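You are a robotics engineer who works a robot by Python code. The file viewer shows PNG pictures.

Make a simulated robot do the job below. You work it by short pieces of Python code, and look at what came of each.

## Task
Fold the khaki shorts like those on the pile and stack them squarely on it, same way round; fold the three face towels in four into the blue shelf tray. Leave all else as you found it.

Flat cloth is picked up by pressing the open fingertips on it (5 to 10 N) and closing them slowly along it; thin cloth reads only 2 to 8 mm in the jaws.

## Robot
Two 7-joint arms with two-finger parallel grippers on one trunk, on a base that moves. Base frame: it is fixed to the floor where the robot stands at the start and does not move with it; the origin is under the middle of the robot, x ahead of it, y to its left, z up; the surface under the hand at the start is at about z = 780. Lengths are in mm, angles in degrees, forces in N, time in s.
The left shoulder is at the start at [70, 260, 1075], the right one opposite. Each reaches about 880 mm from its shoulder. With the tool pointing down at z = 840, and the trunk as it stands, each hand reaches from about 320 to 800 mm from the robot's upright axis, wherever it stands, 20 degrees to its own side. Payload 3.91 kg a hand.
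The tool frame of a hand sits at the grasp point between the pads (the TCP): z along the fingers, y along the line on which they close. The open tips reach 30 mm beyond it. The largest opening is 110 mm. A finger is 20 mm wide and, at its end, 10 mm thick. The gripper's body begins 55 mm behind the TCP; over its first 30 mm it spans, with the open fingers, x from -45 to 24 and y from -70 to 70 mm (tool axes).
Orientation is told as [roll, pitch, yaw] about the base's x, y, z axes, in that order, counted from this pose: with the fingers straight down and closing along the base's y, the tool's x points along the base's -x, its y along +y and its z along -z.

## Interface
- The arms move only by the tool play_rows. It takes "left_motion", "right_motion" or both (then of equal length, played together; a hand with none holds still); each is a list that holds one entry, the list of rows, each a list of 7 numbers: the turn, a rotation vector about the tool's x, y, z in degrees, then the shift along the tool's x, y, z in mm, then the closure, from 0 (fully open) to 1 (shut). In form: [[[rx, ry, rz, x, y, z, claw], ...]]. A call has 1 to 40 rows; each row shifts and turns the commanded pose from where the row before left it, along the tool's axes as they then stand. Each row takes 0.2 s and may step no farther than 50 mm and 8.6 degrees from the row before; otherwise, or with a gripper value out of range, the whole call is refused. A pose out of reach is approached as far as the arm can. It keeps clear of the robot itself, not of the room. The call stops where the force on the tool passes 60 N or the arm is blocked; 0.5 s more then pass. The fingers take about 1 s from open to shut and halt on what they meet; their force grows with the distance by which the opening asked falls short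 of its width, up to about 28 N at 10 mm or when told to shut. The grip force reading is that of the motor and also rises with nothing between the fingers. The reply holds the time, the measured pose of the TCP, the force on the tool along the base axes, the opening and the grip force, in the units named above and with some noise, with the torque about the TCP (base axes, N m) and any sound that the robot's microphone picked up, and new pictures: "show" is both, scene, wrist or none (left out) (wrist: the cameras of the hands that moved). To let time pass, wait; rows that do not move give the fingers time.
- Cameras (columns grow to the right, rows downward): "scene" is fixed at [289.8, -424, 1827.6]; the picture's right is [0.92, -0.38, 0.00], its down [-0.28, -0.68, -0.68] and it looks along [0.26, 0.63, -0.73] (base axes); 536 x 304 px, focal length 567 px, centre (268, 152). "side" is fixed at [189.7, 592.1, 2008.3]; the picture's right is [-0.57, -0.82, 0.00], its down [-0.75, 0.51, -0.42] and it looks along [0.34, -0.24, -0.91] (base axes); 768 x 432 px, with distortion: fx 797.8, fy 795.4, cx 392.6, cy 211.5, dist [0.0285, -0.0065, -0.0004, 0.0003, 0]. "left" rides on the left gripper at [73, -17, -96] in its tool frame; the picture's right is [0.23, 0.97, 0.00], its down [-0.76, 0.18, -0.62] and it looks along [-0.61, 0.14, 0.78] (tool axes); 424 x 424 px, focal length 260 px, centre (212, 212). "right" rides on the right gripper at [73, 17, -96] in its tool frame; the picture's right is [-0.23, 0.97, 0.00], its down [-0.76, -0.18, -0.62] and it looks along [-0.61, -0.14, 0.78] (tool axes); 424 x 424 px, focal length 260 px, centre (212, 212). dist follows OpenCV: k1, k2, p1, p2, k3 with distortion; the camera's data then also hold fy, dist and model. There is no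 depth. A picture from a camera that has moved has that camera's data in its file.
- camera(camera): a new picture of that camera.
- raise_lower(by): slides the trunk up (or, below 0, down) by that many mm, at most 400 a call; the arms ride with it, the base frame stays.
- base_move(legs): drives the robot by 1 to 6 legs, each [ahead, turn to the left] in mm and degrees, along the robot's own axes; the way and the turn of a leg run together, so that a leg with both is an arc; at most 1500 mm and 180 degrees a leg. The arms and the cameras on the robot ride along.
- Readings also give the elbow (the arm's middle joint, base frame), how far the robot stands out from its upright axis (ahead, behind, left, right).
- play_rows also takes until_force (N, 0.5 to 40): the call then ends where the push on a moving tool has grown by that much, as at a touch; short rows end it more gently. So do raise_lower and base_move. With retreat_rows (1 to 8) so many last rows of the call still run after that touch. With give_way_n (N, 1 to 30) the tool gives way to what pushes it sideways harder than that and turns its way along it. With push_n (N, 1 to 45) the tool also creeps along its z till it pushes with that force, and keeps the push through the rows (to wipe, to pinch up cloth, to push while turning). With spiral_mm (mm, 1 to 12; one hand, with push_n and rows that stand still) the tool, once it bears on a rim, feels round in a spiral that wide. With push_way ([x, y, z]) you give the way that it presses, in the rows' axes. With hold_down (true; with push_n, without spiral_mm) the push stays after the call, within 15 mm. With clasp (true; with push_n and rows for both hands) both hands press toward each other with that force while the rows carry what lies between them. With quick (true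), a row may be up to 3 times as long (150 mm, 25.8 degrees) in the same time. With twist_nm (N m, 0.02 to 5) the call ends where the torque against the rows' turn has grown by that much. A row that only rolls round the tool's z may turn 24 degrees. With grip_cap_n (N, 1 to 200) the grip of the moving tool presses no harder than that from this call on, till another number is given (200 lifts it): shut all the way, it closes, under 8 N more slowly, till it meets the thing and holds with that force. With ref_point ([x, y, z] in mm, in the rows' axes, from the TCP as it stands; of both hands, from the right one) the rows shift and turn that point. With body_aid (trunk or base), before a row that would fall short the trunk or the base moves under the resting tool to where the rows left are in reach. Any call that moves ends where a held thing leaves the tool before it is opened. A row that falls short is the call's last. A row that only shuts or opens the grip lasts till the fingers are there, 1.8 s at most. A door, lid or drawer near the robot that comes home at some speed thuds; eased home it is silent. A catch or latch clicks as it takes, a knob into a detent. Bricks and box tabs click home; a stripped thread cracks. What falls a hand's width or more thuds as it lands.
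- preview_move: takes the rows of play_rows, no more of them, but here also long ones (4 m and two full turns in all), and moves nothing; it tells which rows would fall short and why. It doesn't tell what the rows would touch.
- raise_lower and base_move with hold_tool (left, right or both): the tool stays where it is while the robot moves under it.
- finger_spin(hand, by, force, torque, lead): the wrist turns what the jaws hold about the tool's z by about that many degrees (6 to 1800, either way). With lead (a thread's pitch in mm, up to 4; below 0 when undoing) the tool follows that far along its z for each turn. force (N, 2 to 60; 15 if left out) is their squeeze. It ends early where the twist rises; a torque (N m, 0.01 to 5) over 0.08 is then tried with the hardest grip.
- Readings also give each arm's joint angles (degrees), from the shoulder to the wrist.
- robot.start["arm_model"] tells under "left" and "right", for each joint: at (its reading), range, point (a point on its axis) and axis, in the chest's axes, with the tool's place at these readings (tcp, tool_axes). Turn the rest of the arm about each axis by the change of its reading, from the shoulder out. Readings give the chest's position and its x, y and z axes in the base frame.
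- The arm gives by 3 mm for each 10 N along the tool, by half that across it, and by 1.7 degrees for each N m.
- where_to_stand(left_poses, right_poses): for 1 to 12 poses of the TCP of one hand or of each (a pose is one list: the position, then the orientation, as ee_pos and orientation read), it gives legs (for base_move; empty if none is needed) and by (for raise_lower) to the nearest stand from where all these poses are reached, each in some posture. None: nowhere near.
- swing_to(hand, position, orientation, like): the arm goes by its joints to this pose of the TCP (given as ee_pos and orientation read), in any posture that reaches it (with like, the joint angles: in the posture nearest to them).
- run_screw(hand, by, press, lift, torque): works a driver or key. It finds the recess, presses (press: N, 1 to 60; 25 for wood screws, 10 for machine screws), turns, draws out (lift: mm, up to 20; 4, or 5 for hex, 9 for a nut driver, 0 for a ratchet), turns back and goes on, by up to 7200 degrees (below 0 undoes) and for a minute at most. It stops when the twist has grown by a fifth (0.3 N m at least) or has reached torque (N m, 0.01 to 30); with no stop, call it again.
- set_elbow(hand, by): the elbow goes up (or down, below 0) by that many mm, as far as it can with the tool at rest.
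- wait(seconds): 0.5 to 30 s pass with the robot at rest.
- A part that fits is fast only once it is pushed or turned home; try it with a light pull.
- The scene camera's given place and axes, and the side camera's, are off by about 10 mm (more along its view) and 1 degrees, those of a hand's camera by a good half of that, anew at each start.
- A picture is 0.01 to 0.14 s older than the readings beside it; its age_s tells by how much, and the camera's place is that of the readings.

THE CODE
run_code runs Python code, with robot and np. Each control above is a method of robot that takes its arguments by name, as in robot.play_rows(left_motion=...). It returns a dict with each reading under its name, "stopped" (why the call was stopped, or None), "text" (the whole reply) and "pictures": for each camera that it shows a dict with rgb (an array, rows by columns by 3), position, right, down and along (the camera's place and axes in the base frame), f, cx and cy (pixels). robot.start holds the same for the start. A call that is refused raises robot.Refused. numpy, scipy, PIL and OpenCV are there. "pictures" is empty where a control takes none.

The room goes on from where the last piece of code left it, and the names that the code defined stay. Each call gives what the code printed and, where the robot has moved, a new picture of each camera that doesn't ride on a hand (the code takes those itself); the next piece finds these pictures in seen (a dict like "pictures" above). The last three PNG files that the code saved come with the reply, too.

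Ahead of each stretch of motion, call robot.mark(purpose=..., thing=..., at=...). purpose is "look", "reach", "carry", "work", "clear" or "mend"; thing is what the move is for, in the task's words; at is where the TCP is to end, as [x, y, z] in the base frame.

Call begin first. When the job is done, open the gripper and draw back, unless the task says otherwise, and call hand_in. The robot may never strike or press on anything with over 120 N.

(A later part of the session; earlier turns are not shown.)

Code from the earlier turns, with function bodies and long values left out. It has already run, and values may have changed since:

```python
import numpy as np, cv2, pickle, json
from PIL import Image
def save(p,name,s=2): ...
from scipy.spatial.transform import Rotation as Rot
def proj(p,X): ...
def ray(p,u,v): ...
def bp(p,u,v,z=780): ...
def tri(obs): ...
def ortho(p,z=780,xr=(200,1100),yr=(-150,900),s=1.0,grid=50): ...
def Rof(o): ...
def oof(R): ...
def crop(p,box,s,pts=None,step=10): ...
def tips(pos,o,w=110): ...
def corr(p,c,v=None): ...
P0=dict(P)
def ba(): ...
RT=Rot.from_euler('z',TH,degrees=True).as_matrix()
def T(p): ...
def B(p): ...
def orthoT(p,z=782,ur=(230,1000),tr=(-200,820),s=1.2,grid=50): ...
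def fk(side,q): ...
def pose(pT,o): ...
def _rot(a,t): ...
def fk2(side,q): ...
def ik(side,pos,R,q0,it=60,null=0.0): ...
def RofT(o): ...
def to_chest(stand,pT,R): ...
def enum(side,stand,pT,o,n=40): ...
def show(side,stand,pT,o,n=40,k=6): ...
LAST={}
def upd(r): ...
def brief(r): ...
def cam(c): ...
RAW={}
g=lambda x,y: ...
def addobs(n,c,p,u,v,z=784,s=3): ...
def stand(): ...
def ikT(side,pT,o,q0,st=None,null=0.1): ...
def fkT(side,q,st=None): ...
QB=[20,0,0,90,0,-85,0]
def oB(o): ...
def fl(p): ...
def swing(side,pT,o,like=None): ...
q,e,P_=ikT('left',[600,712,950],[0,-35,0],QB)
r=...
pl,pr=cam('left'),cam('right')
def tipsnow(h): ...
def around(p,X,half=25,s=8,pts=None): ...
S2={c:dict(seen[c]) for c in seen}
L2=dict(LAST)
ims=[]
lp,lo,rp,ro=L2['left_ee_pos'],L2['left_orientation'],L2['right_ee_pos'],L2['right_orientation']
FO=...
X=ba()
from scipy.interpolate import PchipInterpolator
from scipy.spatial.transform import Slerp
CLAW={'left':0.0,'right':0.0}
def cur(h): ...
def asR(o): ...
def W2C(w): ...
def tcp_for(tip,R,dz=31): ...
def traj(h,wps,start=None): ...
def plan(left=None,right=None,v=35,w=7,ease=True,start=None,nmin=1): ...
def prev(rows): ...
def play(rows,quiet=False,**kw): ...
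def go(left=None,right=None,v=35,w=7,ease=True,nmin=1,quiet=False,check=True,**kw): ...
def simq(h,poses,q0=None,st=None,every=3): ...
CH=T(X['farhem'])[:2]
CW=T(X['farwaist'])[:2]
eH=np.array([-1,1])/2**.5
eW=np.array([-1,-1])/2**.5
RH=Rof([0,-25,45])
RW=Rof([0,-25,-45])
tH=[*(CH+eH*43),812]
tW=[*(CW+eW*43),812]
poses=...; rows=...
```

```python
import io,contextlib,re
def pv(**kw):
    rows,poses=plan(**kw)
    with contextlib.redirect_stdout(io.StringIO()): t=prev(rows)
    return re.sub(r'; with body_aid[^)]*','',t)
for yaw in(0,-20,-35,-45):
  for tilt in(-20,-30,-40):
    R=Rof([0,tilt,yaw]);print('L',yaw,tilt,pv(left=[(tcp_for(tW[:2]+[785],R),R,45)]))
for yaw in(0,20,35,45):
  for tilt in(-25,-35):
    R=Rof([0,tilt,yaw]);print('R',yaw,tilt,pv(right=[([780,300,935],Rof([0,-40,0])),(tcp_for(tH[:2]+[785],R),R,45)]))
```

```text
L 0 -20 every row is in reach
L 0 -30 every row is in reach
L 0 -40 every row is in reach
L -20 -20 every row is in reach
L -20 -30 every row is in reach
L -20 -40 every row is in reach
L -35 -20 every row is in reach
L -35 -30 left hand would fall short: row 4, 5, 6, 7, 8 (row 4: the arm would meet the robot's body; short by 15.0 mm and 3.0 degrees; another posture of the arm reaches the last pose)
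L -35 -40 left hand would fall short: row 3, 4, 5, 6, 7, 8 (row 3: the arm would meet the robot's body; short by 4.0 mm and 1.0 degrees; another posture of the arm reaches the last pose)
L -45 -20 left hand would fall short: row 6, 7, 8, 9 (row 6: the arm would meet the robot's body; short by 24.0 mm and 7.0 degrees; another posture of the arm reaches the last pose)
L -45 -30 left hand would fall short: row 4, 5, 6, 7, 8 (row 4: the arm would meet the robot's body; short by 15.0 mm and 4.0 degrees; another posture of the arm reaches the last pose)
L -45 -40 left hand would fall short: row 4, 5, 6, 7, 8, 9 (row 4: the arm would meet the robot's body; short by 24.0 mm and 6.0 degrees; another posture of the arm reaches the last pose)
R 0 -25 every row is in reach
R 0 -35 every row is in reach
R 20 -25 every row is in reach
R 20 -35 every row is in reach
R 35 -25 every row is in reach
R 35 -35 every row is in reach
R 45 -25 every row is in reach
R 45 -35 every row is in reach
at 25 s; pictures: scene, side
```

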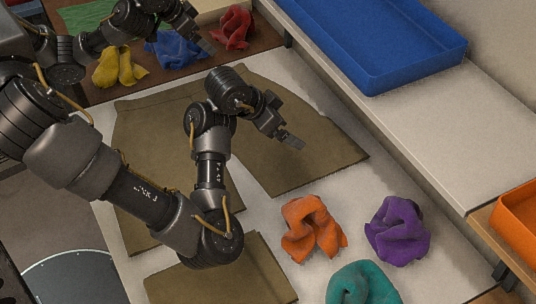

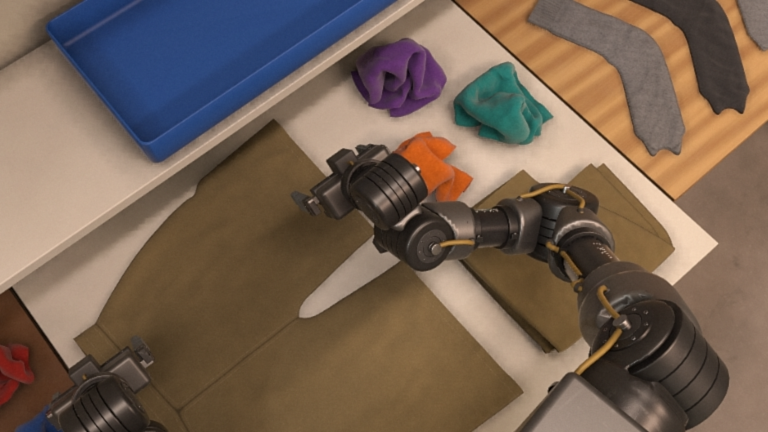

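```python
def ori(tilt,az,yaw):
    # fingers lean by tilt toward azimuth az; yaw = turn seen from above
    ax=np.array([np.sin(np.radians(az)),-np.cos(np.radians(az)),0])
    return Rot.from_rotvec(ax*np.radians(tilt)).as_matrix()@Rof([0,0,yaw])
print(np.abs(ori(25,45,45)-Rof([0,-25,45])).max())
def wp(tip,tilt,az,yaw,w=None):
    R=ori(tilt,az,yaw);return (tcp_for(tip,R),R,w)
for tilt in(5,10,15):
  for yaw in (-35,-45):
    print('L',tilt,yaw,pv(left=[wp([760,715,860],25,0,-15),wp(tW[:2]+[785],tilt,yaw,yaw,45)]))
MH=CH+eH*63;MW=CW+eW*63;UC=619.5
print(MH,MW)
def foldpaths(back=100,tl=10,endtilt=25,aptilt=45):
    dH,dW=MH[0]-UC,MW[0]-UC
    a=[.9,.6,.19];b=[.19,.48,.74]
    R1=[wp([UC+dH*a[0],MH[1],785+dH*b[0]],28,30,52),wp([UC+dH*a[1],MH[1],785+dH*b[1]],36,15,68),wp([UC+dH*a[2],MH[1],785+dH*b[2]],aptilt,5,90)]
    L1=[wp([UC+dW*a[0],MW[1],785+dW*b[0]],tl+5,-10,-52),wp([UC+dW*a[1],MW[1],785+dW*b[1]],24,5,-68),wp([UC+dW*.33,MW[1],785+dW*b[2]],30,10,-90)]
    a=[-.62,-.88,-1];b=[.5,.22,.07]
    R2=[wp([UC+back+dH*a[i],MH[1],785+dH*b[i]],[38,30,endtilt][i],5,[118,130,135][i]) for i in range(3)]
    L2=[wp([UC+back+dW*a[i],MW[1],785+dW*[.55,.28,.12][i]],[28,26,endtilt][i],10,[-118,-130,-135][i]) for i in range(3)]
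    return L1,R1,L2,R2
L1,R1,L2_,R2=foldpaths()
LA=[wp([760,715,860],25,0,-15),wp(tW[:2]+[785],10,-45,-45,45)];RA=[([780,300,935],Rof([0,-40,0])),wp(tH[:2]+[785],25,45,45,45)]
print(pv(left=LA+L1+L2_,right=RA+R1+R2))
rows,poses=plan(left=LA+L1+L2_,right=RA+R1+R2);simq('left',poses);simq('right',poses)
```

```text
1.1102230246251565e-16
L 5 -35 every row is in reach
L 5 -45 every row is in reach
L 10 -35 every row is in reach
L 10 -45 every row is in reach
L 15 -35 every row is in reach
L 15 -45 every row is in reach
[891.4 312.4] [769.5 701. ]
right hand would fall short: row 23, 24, 25, 26 (row 23: joint 4 at its end (1 is at the shoulder); short by 27.0 mm and 5.0 degrees; the last pose is in reach with the trunk moved by 50.0 mm)
   l 0 [674. 722. 951.] [  28.    4.  -31.  111.   24. -101.    0.] err0 el [343. 819. 920.] w [ 565.  722. 1107.]
   l 3 [734. 716. 902.] [ 32.  -5. -22.  89.  20. -94. -16.] err0 el [373. 768. 937.] w [ 646.  717. 1070.]
   l 6 [763. 716. 856.] [ 37. -10. -11.  72.  11. -90. -29.] err0 el [398. 743. 960.] w [ 699.  726. 1035.]
   l 9 [777. 718. 823.] [ 43. -11.  -3.  56.   2. -87. -38.] err0 el [427. 742. 989.] w [ 737.  738. 1007.]
   l 12 [765. 710. 828.] [ 41. -11.  -6.  60.  -4. -90. -42.] err0 el [419. 743. 980.] w [ 728.  725. 1014.]
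   l 15 [716. 701. 870.] [ 31.  -7. -16.  86.  -8. -98. -45.] err0 el [367. 756. 933.] w [ 650.  699. 1048.]
   l 18 [678. 699. 905.] [  27.   -4.  -20.  101.  -13. -103.  -52.] err0 el [343. 771. 916.] w [ 595.  687. 1075.]
   l 21 [647. 698. 922.] [  24.   -2.  -21.  110.  -18. -106.  -65.] err0 el [324. 777. 905.] w [ 555.  682. 1087.]
   l 24 [619. 698. 901.] [  19.   -2.  -20.  113.  -21. -106.  -82.] err0 el [296. 773. 892.] w [ 530.  683. 1068.]
   l 27 [582. 699. 864.] [  12.    0.  -21.  116.  -23. -104.  -93.] err0 el [254. 781. 877.] w [ 499.  684. 1034.]
   l 30 [557. 699. 831.] [   8.    3.  -23.  116.  -24. -101.  -97.] err0 el [225. 795. 869.] w [ 477.  685. 1003.]
   r 0 [693. 305. 981.] [  32.   33.  -44.  126.   53. -107.    4.] err0 el [437. 104. 971.] w [ 571.  305. 1126.]
   r 3 [759. 301. 948.] [ 29.  18. -28. 108.  60. -97. -22.] err0 el [434. 190. 935.] w [ 637.  301. 1094.]
   r 6 [829. 296. 890.] [ 35.  -8.  13.  86.  41. -82. -59.] err0 el [450. 340. 948.] w [ 722.  273. 1045.]
   r 9 [884. 290. 828.] [ 47.  -5.  31.  56.  20. -75. -69.] err0 el [ 509.  324. 1001.] w [805. 243. 995.]
   r 12 [877. 298. 836.] [ 46.  -4.  27.  57.  15. -80. -75.] err0 el [508. 317. 998.] w [ 809.  248. 1006.]
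   r 15 [801. 307. 912.] [ 31.  -5.  12.  95.  16. -94. -79.] err0 el [434. 319. 932.] w [ 705.  273. 1072.]
   r 18 [719. 309. 976.] [  21.    1.    1.  121.   11. -103.  -80.] err0 el [387. 276. 899.] w [ 600.  289. 1123.]
   r 21 [ 631.  311. 1006.] [  14.    8.   -6.  140.    5. -110.  -83.] err0 el [344. 230. 882.] w [ 500.  298. 1143.]
   r 22 [603. 311. 995.] [  10.    4.   -2.  144.    0. -111.  -89.] err1 el [316. 251. 873.] w [ 477.  298. 1135.]
   r 23 [575. 311. 978.] [  10.  -23.   24.  144.  -26. -108. -107.] err18 el [287. 409. 896.] w [ 469.  300. 1116.]
   r 24 [548. 311. 958.] [   4.  -23.   23.  144.  -26. -105. -112.] err29 el [253. 405. 890.] w [ 456.  302. 1093.]
   r 25 [523. 311. 938.] [  -2.  -23.   22.  144.  -26. -101. -117.] err36 el [218. 400. 886.] w [ 441.  304. 1071.]
   r 26 [500. 311. 915.] [  -8.  -23.   21.  144.  -26.  -98. -121.] err36 el [180. 395. 886.] w [ 422.  304. 1049.]
   r 27 [478. 311. 888.] [ -14.  -23.   20.  144.  -26.  -94. -124.] err30 el [141. 389. 891.] w [ 400.  303. 1028.]
   r 28 [457. 311. 862.] [-12.  33. -30. 144.   1. -95. -80.] err19 el [207.  67. 914.] w [ 377.  307. 1013.]
   r 29 [441. 311. 842.] [-13.  36. -34. 144.   1. -94. -79.] err10 el [205.  50. 924.] w [ 363.  306. 1004.]
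   r 30 [435. 311. 832.] [-13.  37. -36. 144.   1. -94. -78.] err5 el [204.  44. 929.] w [ 357.  305. 1000.]
at 25 s; pictures: scene, side
```

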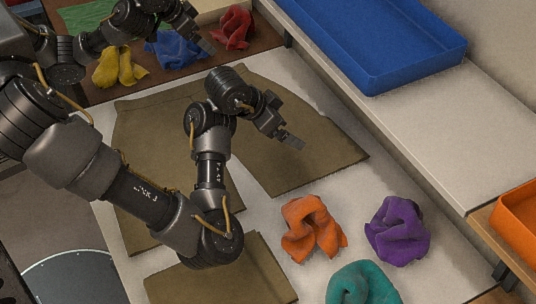

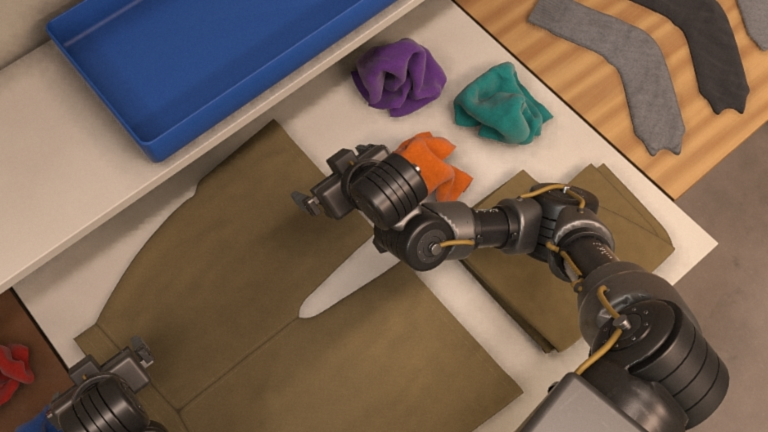

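```python
robot.mark(purpose='reach',thing='khaki shorts, far corners',at=fl(B(tcp_for(tH[:2]+[785],RH))))
r=go(left=[wp([750,715,870],25,0,-15,75),wp(tW[:2]+[812],10,-45,-45,46)],right=[([790,300,930],Rof([0,-40,0]),75),wp(tH[:2]+[812],25,45,45,46)])
def hands(s=1.8,name='hands.png'):
    global pl,pr
    pl,pr=cam('left'),cam('right');save(np.hstack([pl['rgb'],pr['rgb']]),name,s)
hands()
```

```text
t=28.2 stop=None
 left: T[780.9 718.5 841.7] o[ -0.1 -10.  -45.2] F[-0.5  0.   0.3] w=47.7 g=0.1 q=[ 48. -11.  -0.  49.  -2. -91. -44.] el=[ 447.  745. 1018.]
 right: T[897.  289.5 838.8] o[  0.1 -25.1  45. ] F[ 0.1 -0.4  0.4] w=47.7 g=0.1 q=[ 53.   0.  29.  42.   8. -78. -66.] el=[ 536.  290. 1036.]
 base T[113.1 508.5] h=8.4 chest z=1240.1
 EXTRA: left joints allow a turn about the tool's z of: [190.0, -280.0] | right joints allow a turn about the tool's z of: [290.0, -170.0]
at 28 s; pictures: scene, side, hands.png
```

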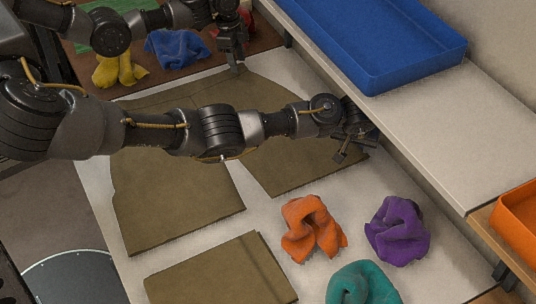

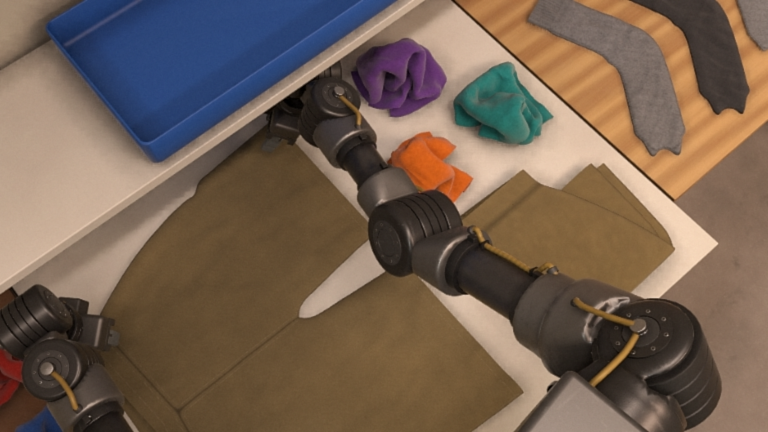

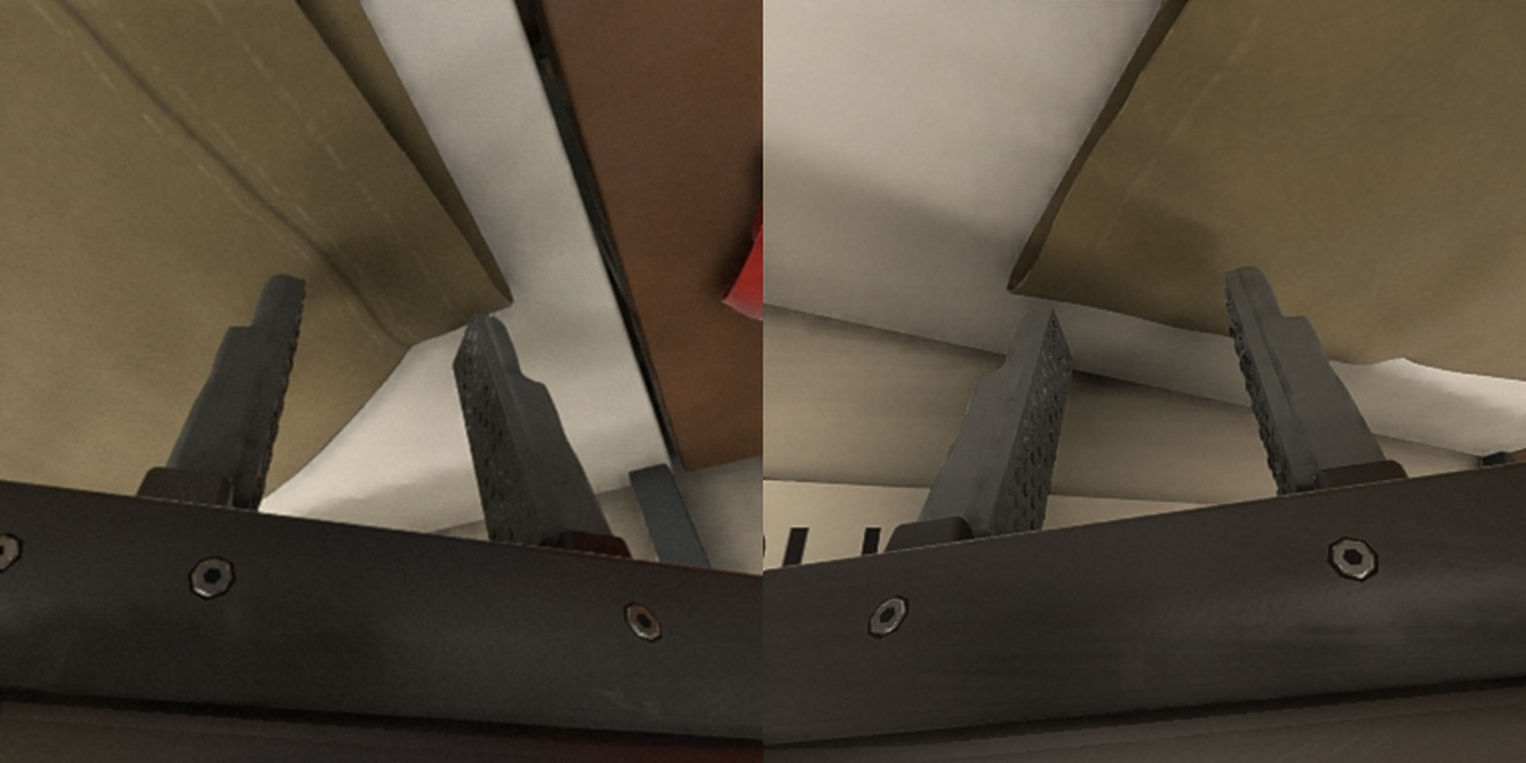

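```python
def W2C(w): return float(np.clip(1-w/114,0,1))
addobs('farwaist','left',RAW['left'],513/1.8,301/1.8);addobs('farhem','right',RAW['right'],(1007-763.2)/1.8,293/1.8)
lp,lo,rp,ro=LAST['left_ee_pos'],LAST['left_orientation'],LAST['right_ee_pos'],LAST['right_orientation']
FO+=[('left',RAW['left'],lp,lo,43.7,1,1,0,475/1.8,312/1.8,1),('left',RAW['left'],lp,lo,43.7,-1,1,0,453/1.8,367/1.8,1),('left',RAW['left'],lp,lo,43.7,1,-1,0,305/1.8,279/1.8,1),
('right',RAW['right'],rp,ro,43.7,1,-1,0,(1054-763.2)/1.8,308/1.8,1),('right',RAW['right'],rp,ro,43.7,-1,-1,0,(1073-763.2)/1.8,361/1.8,1),('right',RAW['right'],rp,ro,43.7,1,1,0,(1225-763.2)/1.8,271/1.8,1)]
X=ba()
for n in ['farwaist','farhem','nearwaist','nearhem','crotch']: print(n,T(X[n]))
sc,sd=corr(P0['scene'],'scene'),corr(P0['side'],'side')
def foot(im,p,pos,R,w,s,col=(255,0,0),z=None):
    for sy in(-1,1):
        q=np.array([np.array(pos)+R@[sx*10,sy*(w/2+t),30] for sx,t in((-1,0),(1,0),(1,8),(-1,8))])
        if z is not None: q[:,2]+=z-q[:,2].min()
        uv=proj(p,B(q))[0]*s;cv2.polylines(im,[uv.round().astype(np.int32)],True,col,1,cv2.LINE_AA)
def up(p,s): return cv2.resize(p['rgb'],None,fx=s,fy=s,interpolation=cv2.INTER_CUBIC)
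ims=[]
for h in('left','right'):
    p=corr(RAW[h],h);im=up(p,1.8);foot(im,p,*cur(h),47.7,1.8,z=784);foot(im,p,*cur(h),47.7,1.8,(0,255,0));ims.append(im)
Image.fromarray(np.hstack(ims)).save('a.png')
```

```text
scene [ -2.   -3.1 -17.8  -0.2   0.7  -0.7]
side [  0.7  -0.4 -11.3  -0.6  -0.    0.3]
left [-1.5 -3.6  0.3 -0.7  0.4  0.4]
right [-2.6 -0.2  2.5  0.1  1.3 -0.2]
tip [3.2 0. ] rms 0.8516891242302719 5.118721382590223
farwaist [815.8 747.8 789.5]
farhem [938.3 267.4 789.6]
nearwaist [423.5 747.4 789.9]
nearhem [303.1 264.3 786.4]
crotch [620.3 454.9 782.9]
at 28 s; pictures: a.png
```

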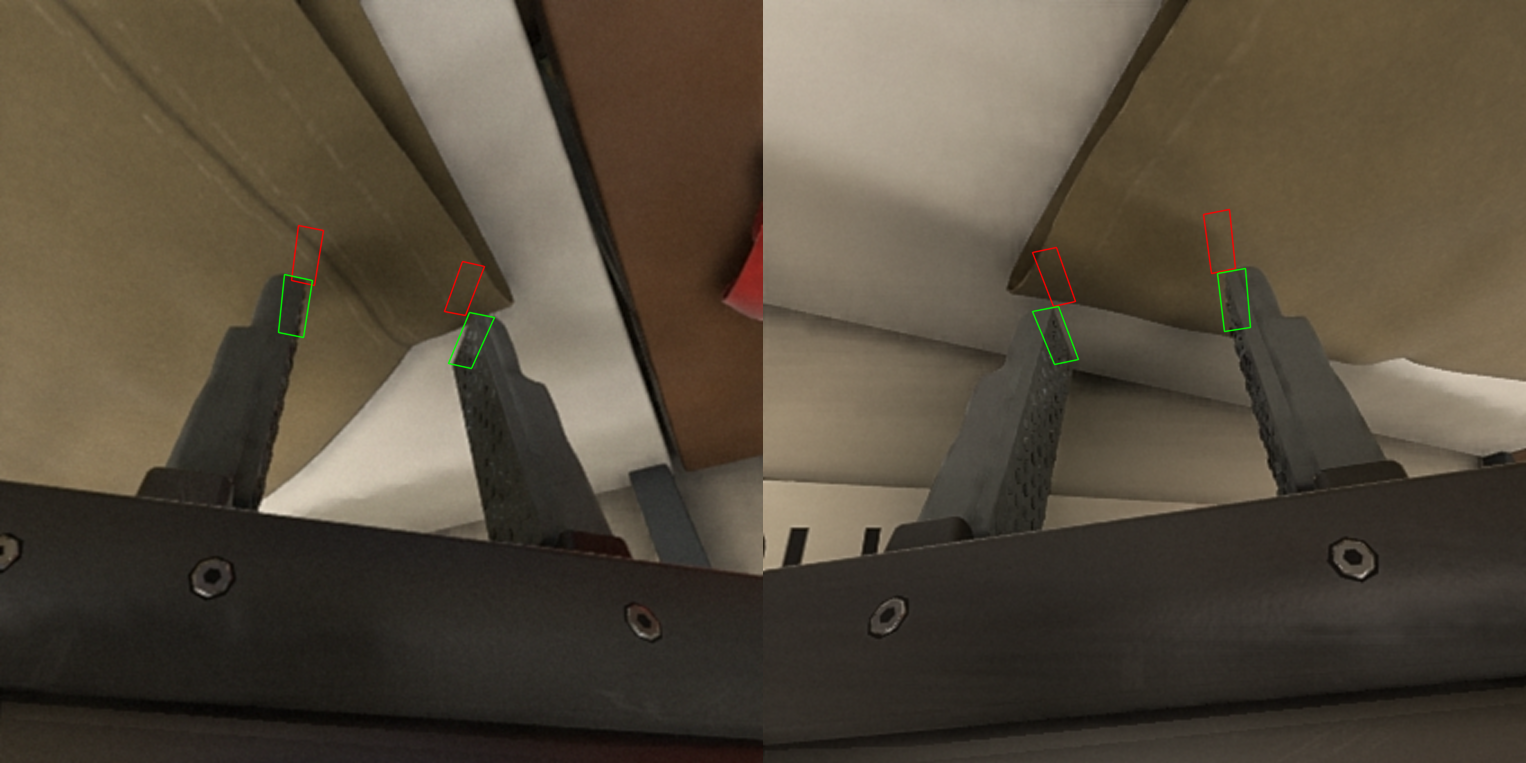

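```python
def down_rows(h,dz,n,dxy=(0,0)):
    p,R=cur(h);d=R.T@np.array([dxy[0],dxy[1],-dz])/n
    return [[0,0,0,*map(float,d),CLAW[h]] for _ in range(n)]
def pinch_rows(h,w0,inner,step=5.0,wend=8,extra=3):
    # inner: +1/-1 = the finger that stands still (tool y sign), 0 = symmetric
    n=int(np.ceil((w0-wend)/step));ws=np.linspace(w0,wend,n+1);rows=[]
    for i in range(n): rows.append([0,0,0,0,float(inner*(ws[i]-ws[i+1])/2),0,W2C(ws[i+1])])
    rows.append([0,0,0,0,float(inner*1.0),0,1.0]);rows+=[[0,0,0,0,0,0,1.0]]*extra
    return rows
rl=down_rows('left',20,2)+down_rows('left',14,5);rr=down_rows('right',18,2,(1.5,2.5))+down_rows('right',14,5)
r=play({'left':rl,'right':rr},until_force=3)
robot.mark(purpose='reach',thing='khaki shorts, pinch the far hem corner',at=fl(LAST['right_ee_pos']))
pw=cur('right')[1].T@[0,0,-1]
r=play({'right':[[0,0,0,0,0,0,CLAW['right']]]*4+pinch_rows('right',47.7,+1)},push_n=7,push_way=fl(pw*100))
hands()
```

```text
t=30.5 stop=stopped in row 7 (right hand): the force on the tool changed by as much as was asked; the commanded pose now lies on the row's line, as far along as the tool got
 left: T[780.8 718.6 814.9] o[ -0.2 -10.  -45. ] F[0.4 0.4 1.3] w=44.9 g=0.4 q=[ 49. -11.  -0.  44.  -2. -86. -44.] el=[ 447.  748. 1018.]
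 right: T[898.7 291.1 814.8] o[  0.1 -25.2  45. ] F[ 0.5 -0.3  2.1] w=44.9 g=0.0 q=[ 54.   2.  31.  35.   6. -72. -66.] el=[ 540.  282. 1041.]
 base T[113.1 508.5] h=8.4 chest z=1239.9
 EXTRA: left joints allow a turn about the tool's z of: [180.0, -270.0] | right joints allow a turn about the tool's z of: [270.0, -160.0] | stopped in row 7 (right hand): the force on the tool changed by as much as was asked; the commanded pose now lies on the row's line, as far along as the tool got
t=34.1 stop=None
 left: T[780.6 718.7 814.8] o[ -0.2 -10.1 -45. ] F[-0.2  0.3  1.2] w=44.9 g=0.2 q=[ 49. -11.  -0.  43.  -2. -86. -44.] el=[ 447.  748. 1018.]
 right: T[884.1 305.7 814.4] o[ -0.1 -24.9  45.1] F[ 1.  -1.   6.5] w=3.2 g=27.5 q=[ 50.  -1.  29.  44.   8. -76. -66.] el=[ 523.  301. 1019.]
 base T[113.1 508.5] h=8.4 chest z=1240.0
 EXTRA: right joints allow a turn about the tool's z of: [300.0, -180.0]
at 34 s; pictures: scene, side, hands.png
```

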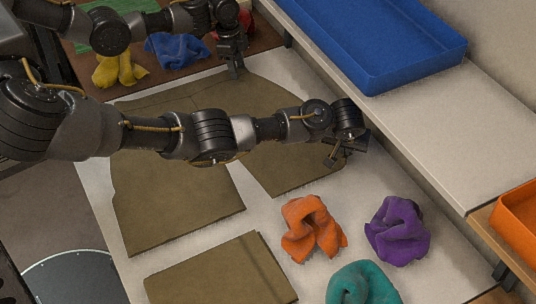

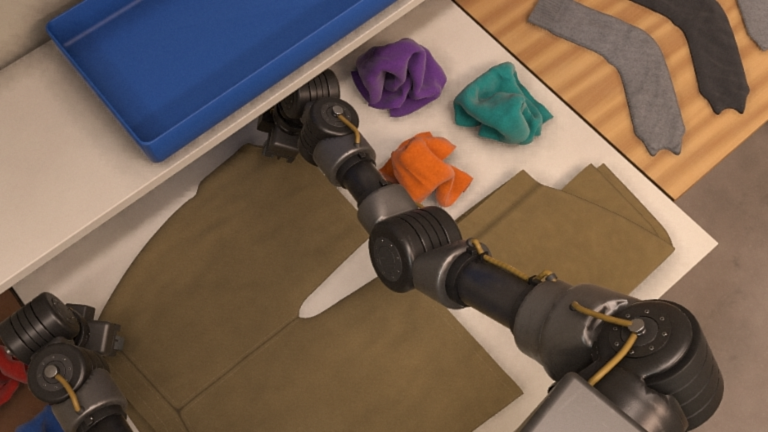

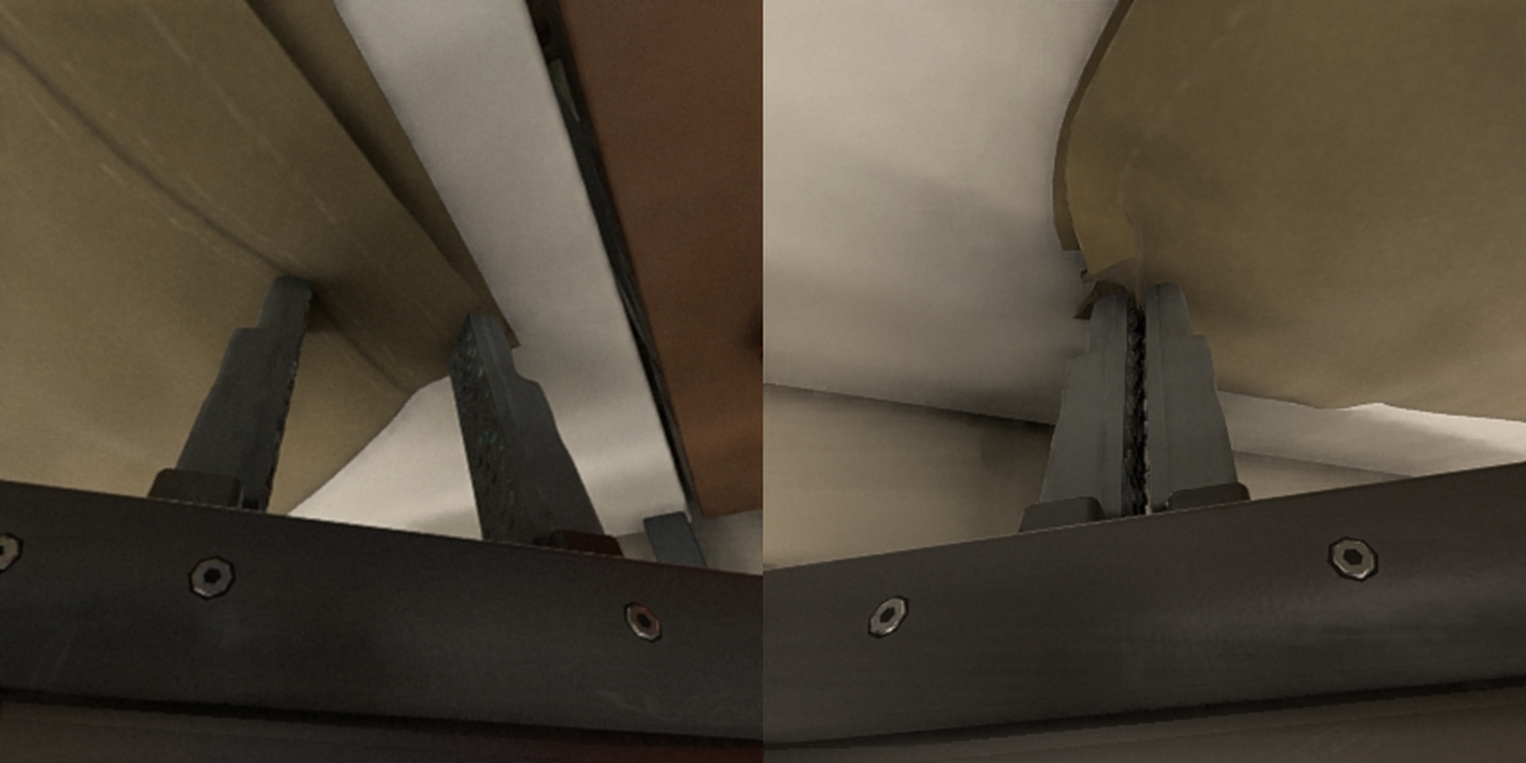

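```python
def W2C(w): return float(np.clip(1-w/110,0,1))
Image.fromarray(crop(RAW['right'],(140,100,280,220),7,step=20)).save('a.png')
robot.mark(purpose='reach',thing='khaki shorts, pinch the far waist corner',at=fl(LAST['left_ee_pos']))
pw=cur('left')[1].T@[0,0,-1]
r=play({'left':[[0,0,0,0,0,0,CLAW['left']]]*3+pinch_rows('left',45,-1)},push_n=7,push_way=fl(pw*100))
def tipof(h):
    p,R=cur(h);return p+R[:,2]*31
MH=tipof('right')[:2];MW=tipof('left')[:2];print(MH,MW)
if LAST['left_width']>1.5:
    robot.mark(purpose='work',thing='khaki shorts, fold leg on leg',at=fl(B([2*UC-MH[0],MH[1],830])))
    r=go(left=[wp([MW[0]-10,MW[1],815],12,-20,-50),wp([MW[0]-28,MW[1],835],18,0,-56)],right=[wp([MH[0]-15,MH[1],825],27,38,49),wp([MH[0]-50,MH[1],860],30,28,56)],v=20)
hands()
```

```text
t=37.3 stop=None
 left: T[767.4 705.4 814.3] o[  0.1 -10.2 -45. ] F[0.5 2.  8.2] w=2.6 g=27.7 q=[ 45. -12.  -2.  50.  -2. -88. -42.] el=[ 433.  739. 1001.]
 right: T[883.3 306.  814.5] o[ -0.1 -24.9  45.1] F[ 1.  -0.6  5.3] w=3.2 g=28.2 q=[ 50.  -1.  29.  44.   8. -76. -66.] el=[ 523.  301. 1019.]
 base T[113.1 508.5] h=8.4 chest z=1240.1
 EXTRA: left joints allow a turn about the tool's z of: [200.0, -110.0]
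[892.6 315.2] [771.4 701.6]
t=39.0 stop=None
 left: T[733.5 700.7 859.8] o[ 14.7  -9.9 -57.3] F[ 0.   0.1 -0.4] w=2.3 g=28.2 q=[ 34.  -8. -14.  78.  -5. -96. -43.] el=[383. 752. 949.]
 right: T[829.3 308.2 884.3] o[-14.9 -26.4  59.6] F[ 0.1 -0.1 -0.1] w=3.1 g=28.6 q=[ 37.  -7.  22.  82.   4. -90. -70.] el=[457. 330. 954.]
 base T[113.1 508.5] h=8.4 chest z=1240.1
 EXTRA: left joints allow a turn about the tool's z of: [200.0, -200.0] | right joints allow a turn about the tool's z of: [360.0, -230.0]
at 39 s; pictures: scene, side, a.png, hands.png
```

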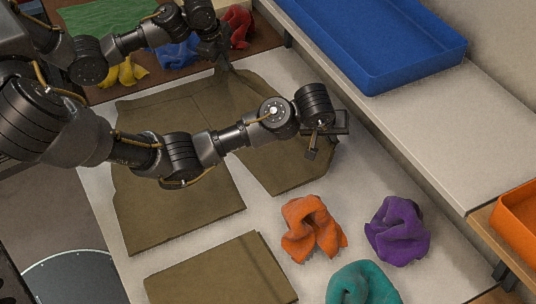

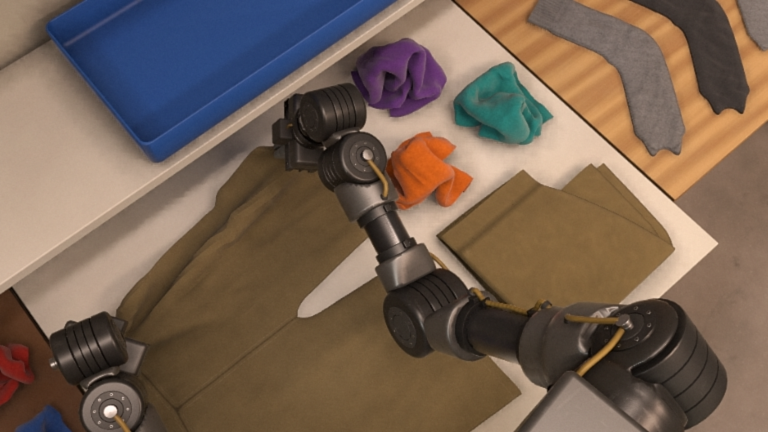

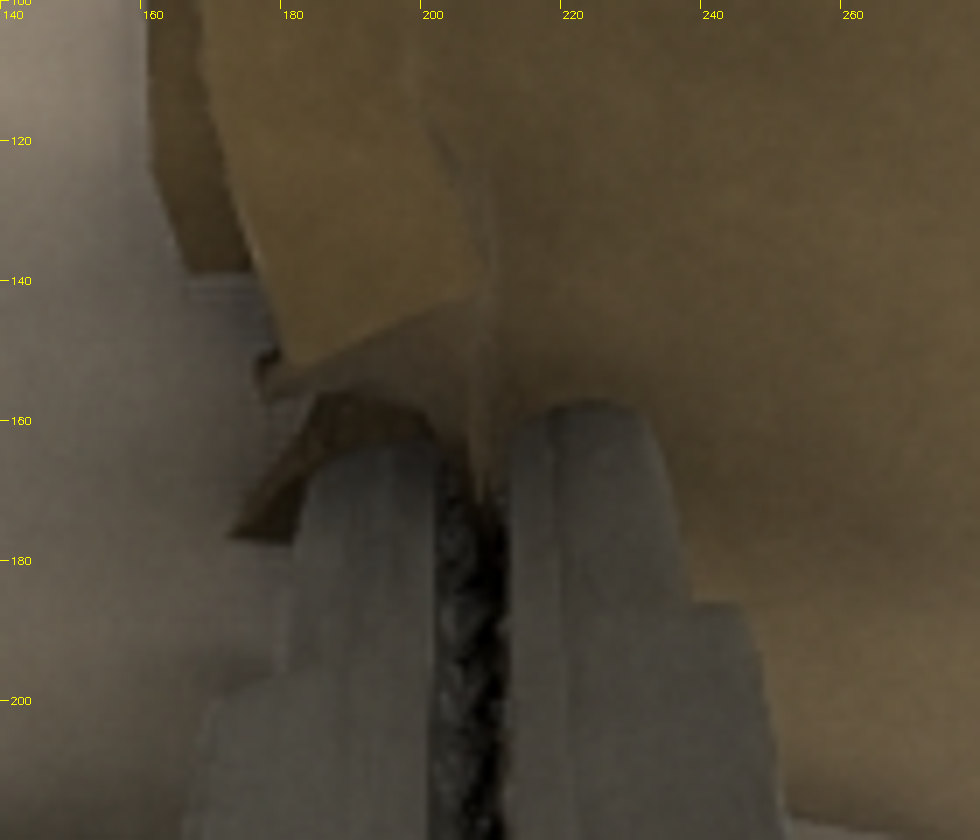

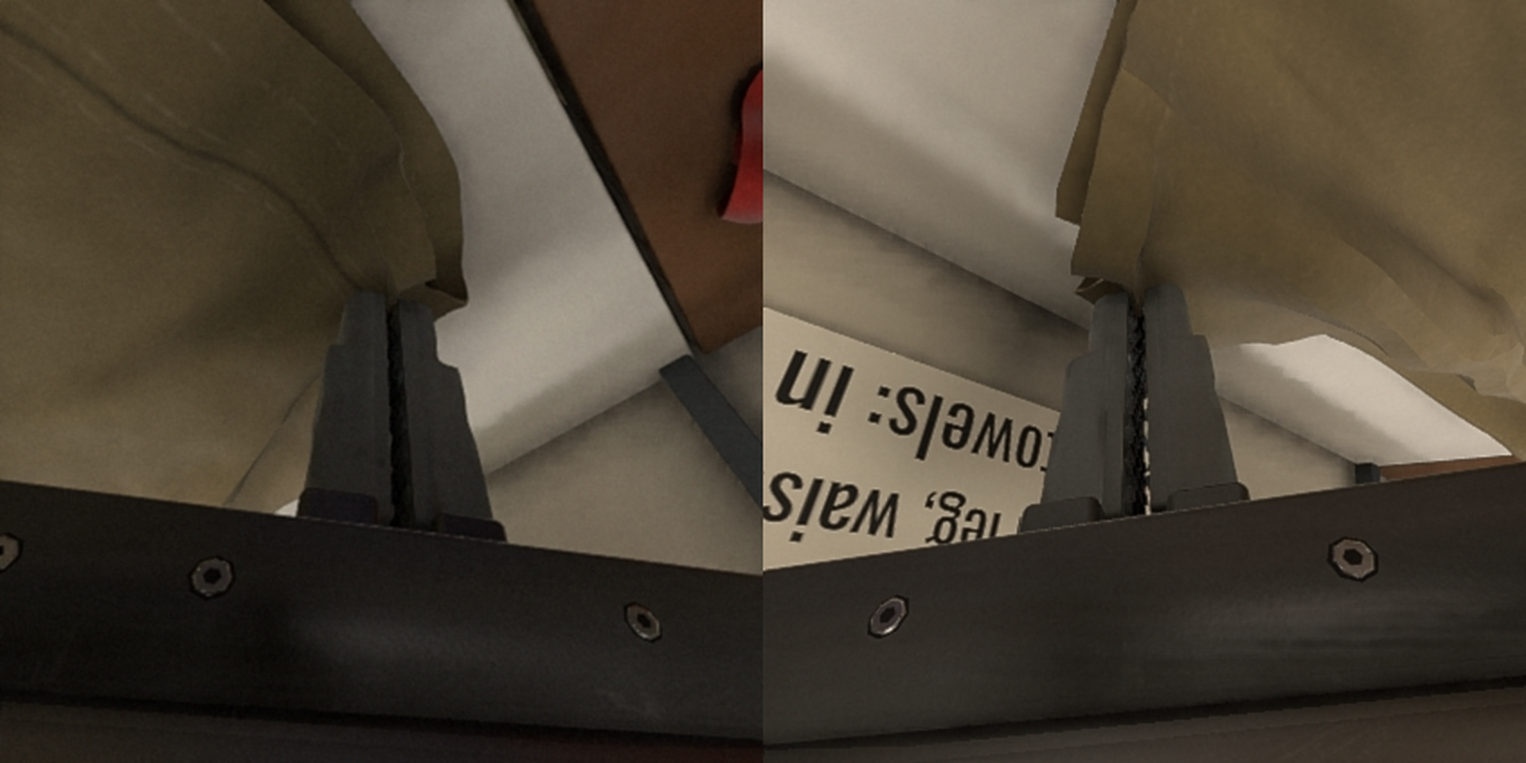

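```python
r=go(left=[wp([715,MW[1],845],22,3,-64),wp([680,MW[1],852],24,5,-74)],right=[wp([795,MH[1],895],33,18,64),wp([740,MH[1],925],36,10,74)],v=28)
r=brief(robot.raise_lower(by=65))
hands()
```

```text
t=41.1 stop=None
 left: T[668.1 701.1 880.3] o[ 23.8  -4.4 -74.9] F[ 0.2 -0.3 -0.6] w=2.3 g=28.2 q=[  24.   -4.  -18.  100.  -13. -101.  -51.] el=[326. 767. 909.]
 right: T[722.  312.7 948.3] o[-33.4 -15.   78.5] F[ 0.2  0.7 -0.3] w=3.0 g=28.0 q=[  21.   -4.    8.  116.   -2. -101.  -72.] el=[377. 305. 898.]
 base T[113.1 508.5] h=8.4 chest z=1240.0
 EXTRA: left joints allow a turn about the tool's z of: [100.0, -30.0] | right joints allow a turn about the tool's z of: [40.0, -110.0]
t=42.6 stop=None
 left: T[667.8 700.9 944.1] o[ 23.7  -4.4 -74.9] F[-0.1 -0.4 -0.5] w=2.3 g=28.3 q=[  24.   -4.  -18.  100.  -13. -101.  -51.] el=[325. 767. 974.]
 right: T[ 722.1  313.  1013.3] o[-33.1 -14.7  78.4] F[ 0.3  1.1 -0.3] w=3.0 g=28.4 q=[  21.   -3.    7.  116.   -1. -101.  -72.] el=[377. 299. 963.]
 base T[113.1 508.5] h=8.4 chest z=1305.3
at 43 s; pictures: scene, side, hands.png
```

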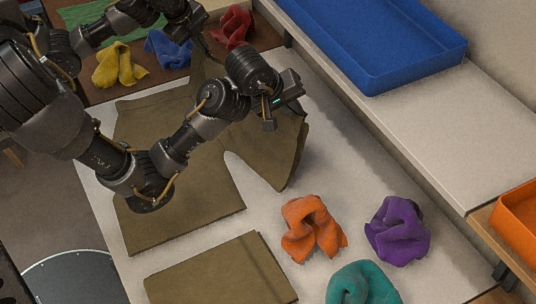

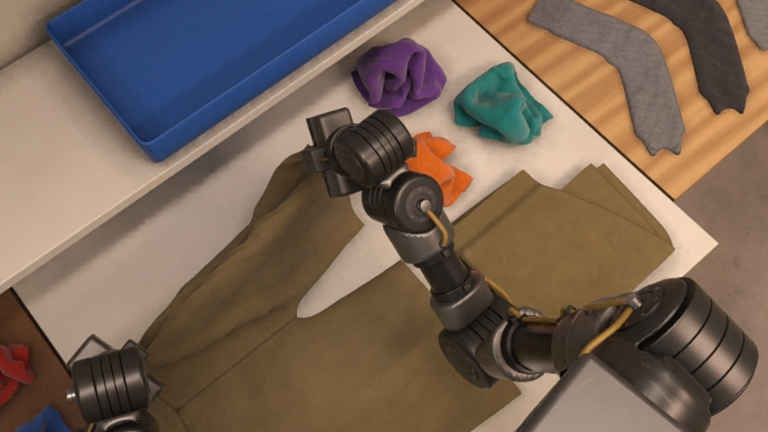

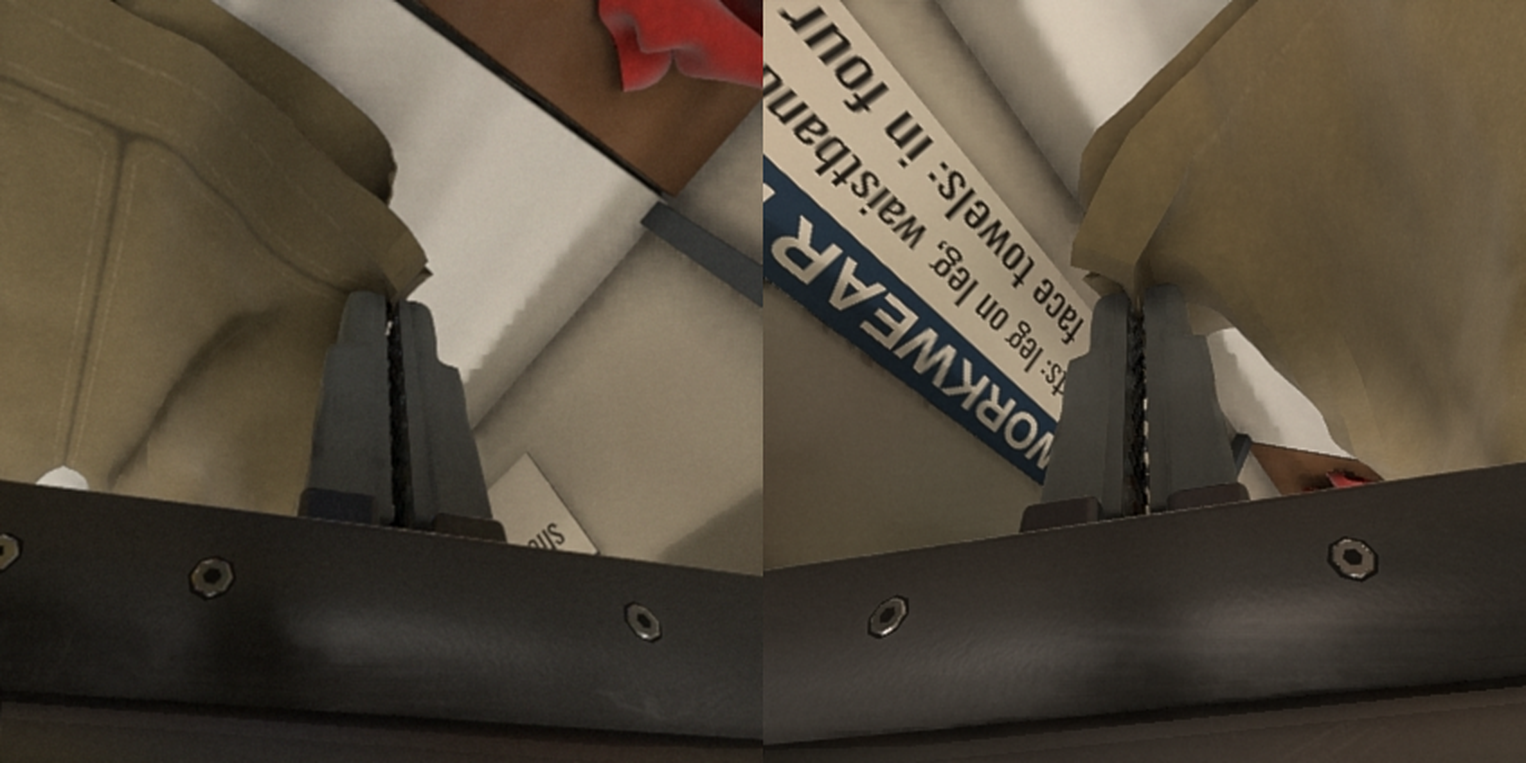

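```python
r=brief(robot.base_move(legs=[[-105,0]]))
print(tipof('left'),tipof('right'))
UC=620
eL=[2*UC-MW[0]-3,MW[1]];eR=[2*UC-MH[0]-4,MH[1]-2];print(eL,eR)
L2_=[wp([545,698,885],24,8,-98),wp([505,700,850],25,10,-118),wp([478,eL[1],822],25,10,-130),wp(eL+[808],25,10,-135)]
R2=[wp([540,308,970],36,8,95),wp([450,312,900],32,8,115),wp([378,eR[1],835],27,8,130),wp(eR+[806],25,8,135)]
print(pv(left=L2_,right=R2))
rows,poses=plan(left=L2_,right=R2);simq('left',poses);simq('right',poses)
hands()
```

```text
t=45.3 stop=None
 left: T[560.1 686.8 946.4] o[ 23.9  -4.4 -74.7] F[-0.4 -0.6 -0.3] w=2.3 g=28.2 q=[  24.   -4.  -18.  100.  -13. -101.  -51.] el=[219. 752. 974.]
 right: T[ 615.5  298.8 1014.9] o[-33.2 -14.7  78.6] F[ 0.4  0.5 -0.5] w=3.0 g=27.9 q=[  21.   -3.    7.  116.   -1. -101.  -72.] el=[272. 284. 963.]
 base T[  2.9 490.2] h=8.5 chest z=1305.4
[572.8 688.  918.1] [633.5 301.9 989.8]
[np.float64(465.63825602712234), np.float64(701.5833800899832)] [np.float64(343.4053821455693), np.float64(313.22049405730814)]
every row is in reach
   l 0 [560. 687. 946.] [  24.   -4.  -18.  100.  -12. -101.  -52.] err0 el [218. 751. 974.] w [ 482.  679. 1120.]
   l 3 [546. 694. 928.] [  21.   -3.  -17.  101.  -17. -100.  -63.] err0 el [202. 755. 965.] w [ 469.  684. 1102.]
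   l 6 [516. 697. 899.] [ 16.  -0. -18. 104. -23. -97. -75.] err0 el [169. 767. 951.] w [ 439.  685. 1072.]
   l 9 [482. 698. 868.] [ 12.   4. -21. 107. -28. -93. -82.] err0 el [134. 788. 941.] w [ 402.  684. 1040.]
   l 12 [456. 699. 840.] [  9.   8. -24. 107. -32. -89. -85.] err0 el [113. 813. 938.] w [ 377.  685. 1012.]
   l 13 [453. 699. 836.] [  9.   9. -25. 107. -32. -89. -85.] err0 el [111. 817. 939.] w [ 374.  685. 1008.]
   r 0 [ 616.  299. 1015.] [  21.   -3.    6.  116.   -1. -101.  -72.] err0 el [272. 281. 964.] w [ 506.  280. 1169.]
   r 3 [ 562.  303. 1007.] [  14.   -2.    4.  126.   -2. -104.  -80.] err0 el [228. 274. 946.] w [ 452.  286. 1161.]
   r 6 [484. 308. 972.] [   1.   -1.   -0.  135.   -4. -102.  -91.] err0 el [145. 253. 927.] w [ 379.  292. 1129.]
   r 9 [407. 310. 903.] [-15.   5.  -6. 137. -10. -92. -94.] err0 el [ 50. 201. 933.] w [ 313.  297. 1067.]
   r 12 [339. 311. 842.] [-20.  20. -13. 134. -38. -84. -64.] err0 el [ 35. 110. 958.] w [ 258.  300. 1013.]
   r 13 [330. 311. 834.] [-19.  23. -16. 133. -46. -84. -54.] err0 el [ 49.  92. 962.] w [ 251.  300. 1006.]
at 46 s; pictures: scene, side, hands.png
```

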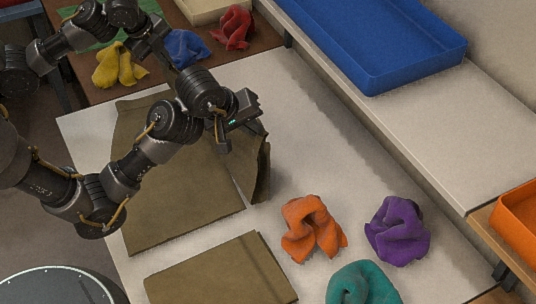

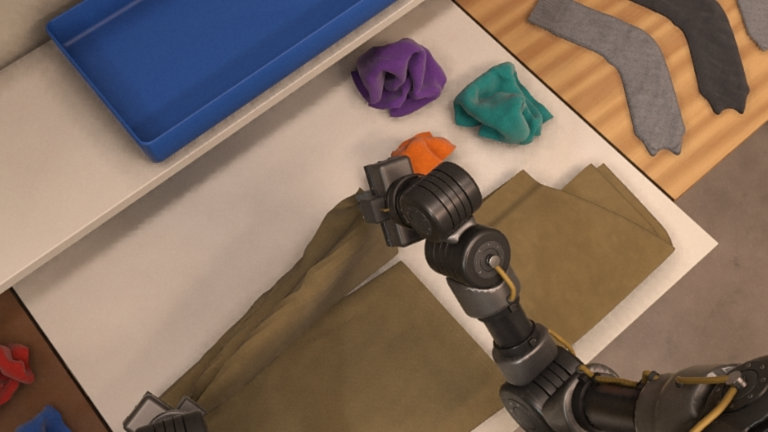

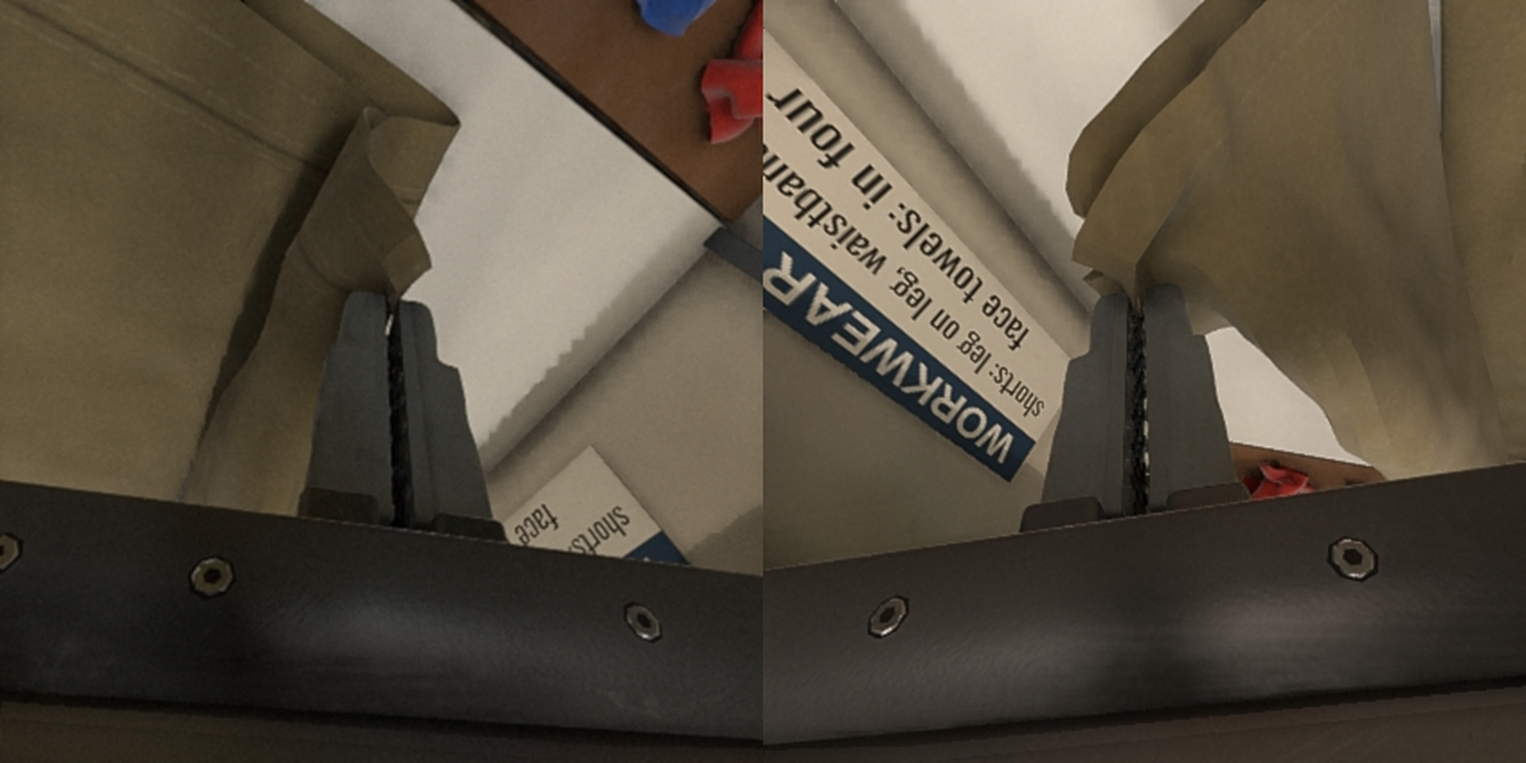

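```python
r=go(left=L2_,right=R2,v=35)
hands()
def tops(name='top.png',ur=(230,800),tr=(150,820),s=1.15,z=785):
    a=orthoT(cam('scene'),z,ur,tr,s);b=orthoT(cam('side'),z,ur,tr,s);Image.fromarray(np.hstack([a,b])).save(name)
tops()
```

```text
t=50.3 stop=None
 left: T[453.3 699.3 835.2] o[  15.2   19.9 -132.3] F[-0.5 -1.2  0. ] w=2.2 g=27.6 q=[  9.   8. -24. 107. -36. -89. -82.] el=[113. 815. 938.]
 right: T[331.4 311.8 833.6] o[-20.5  14.6 132.4] F[1.3 1.7 0.1] w=3.1 g=28.3 q=[-20.  19. -11. 134. -51. -83. -54.] el=[ 37. 114. 957.]
 base T[  3.  490.2] h=8.5 chest z=1305.4
 EXTRA: left joints allow a turn about the tool's z of: [120.0, -340.0] | right joints allow a turn about the tool's z of: [230.0, -120.0]
at 51 s; pictures: scene, side, hands.png, top.png
```

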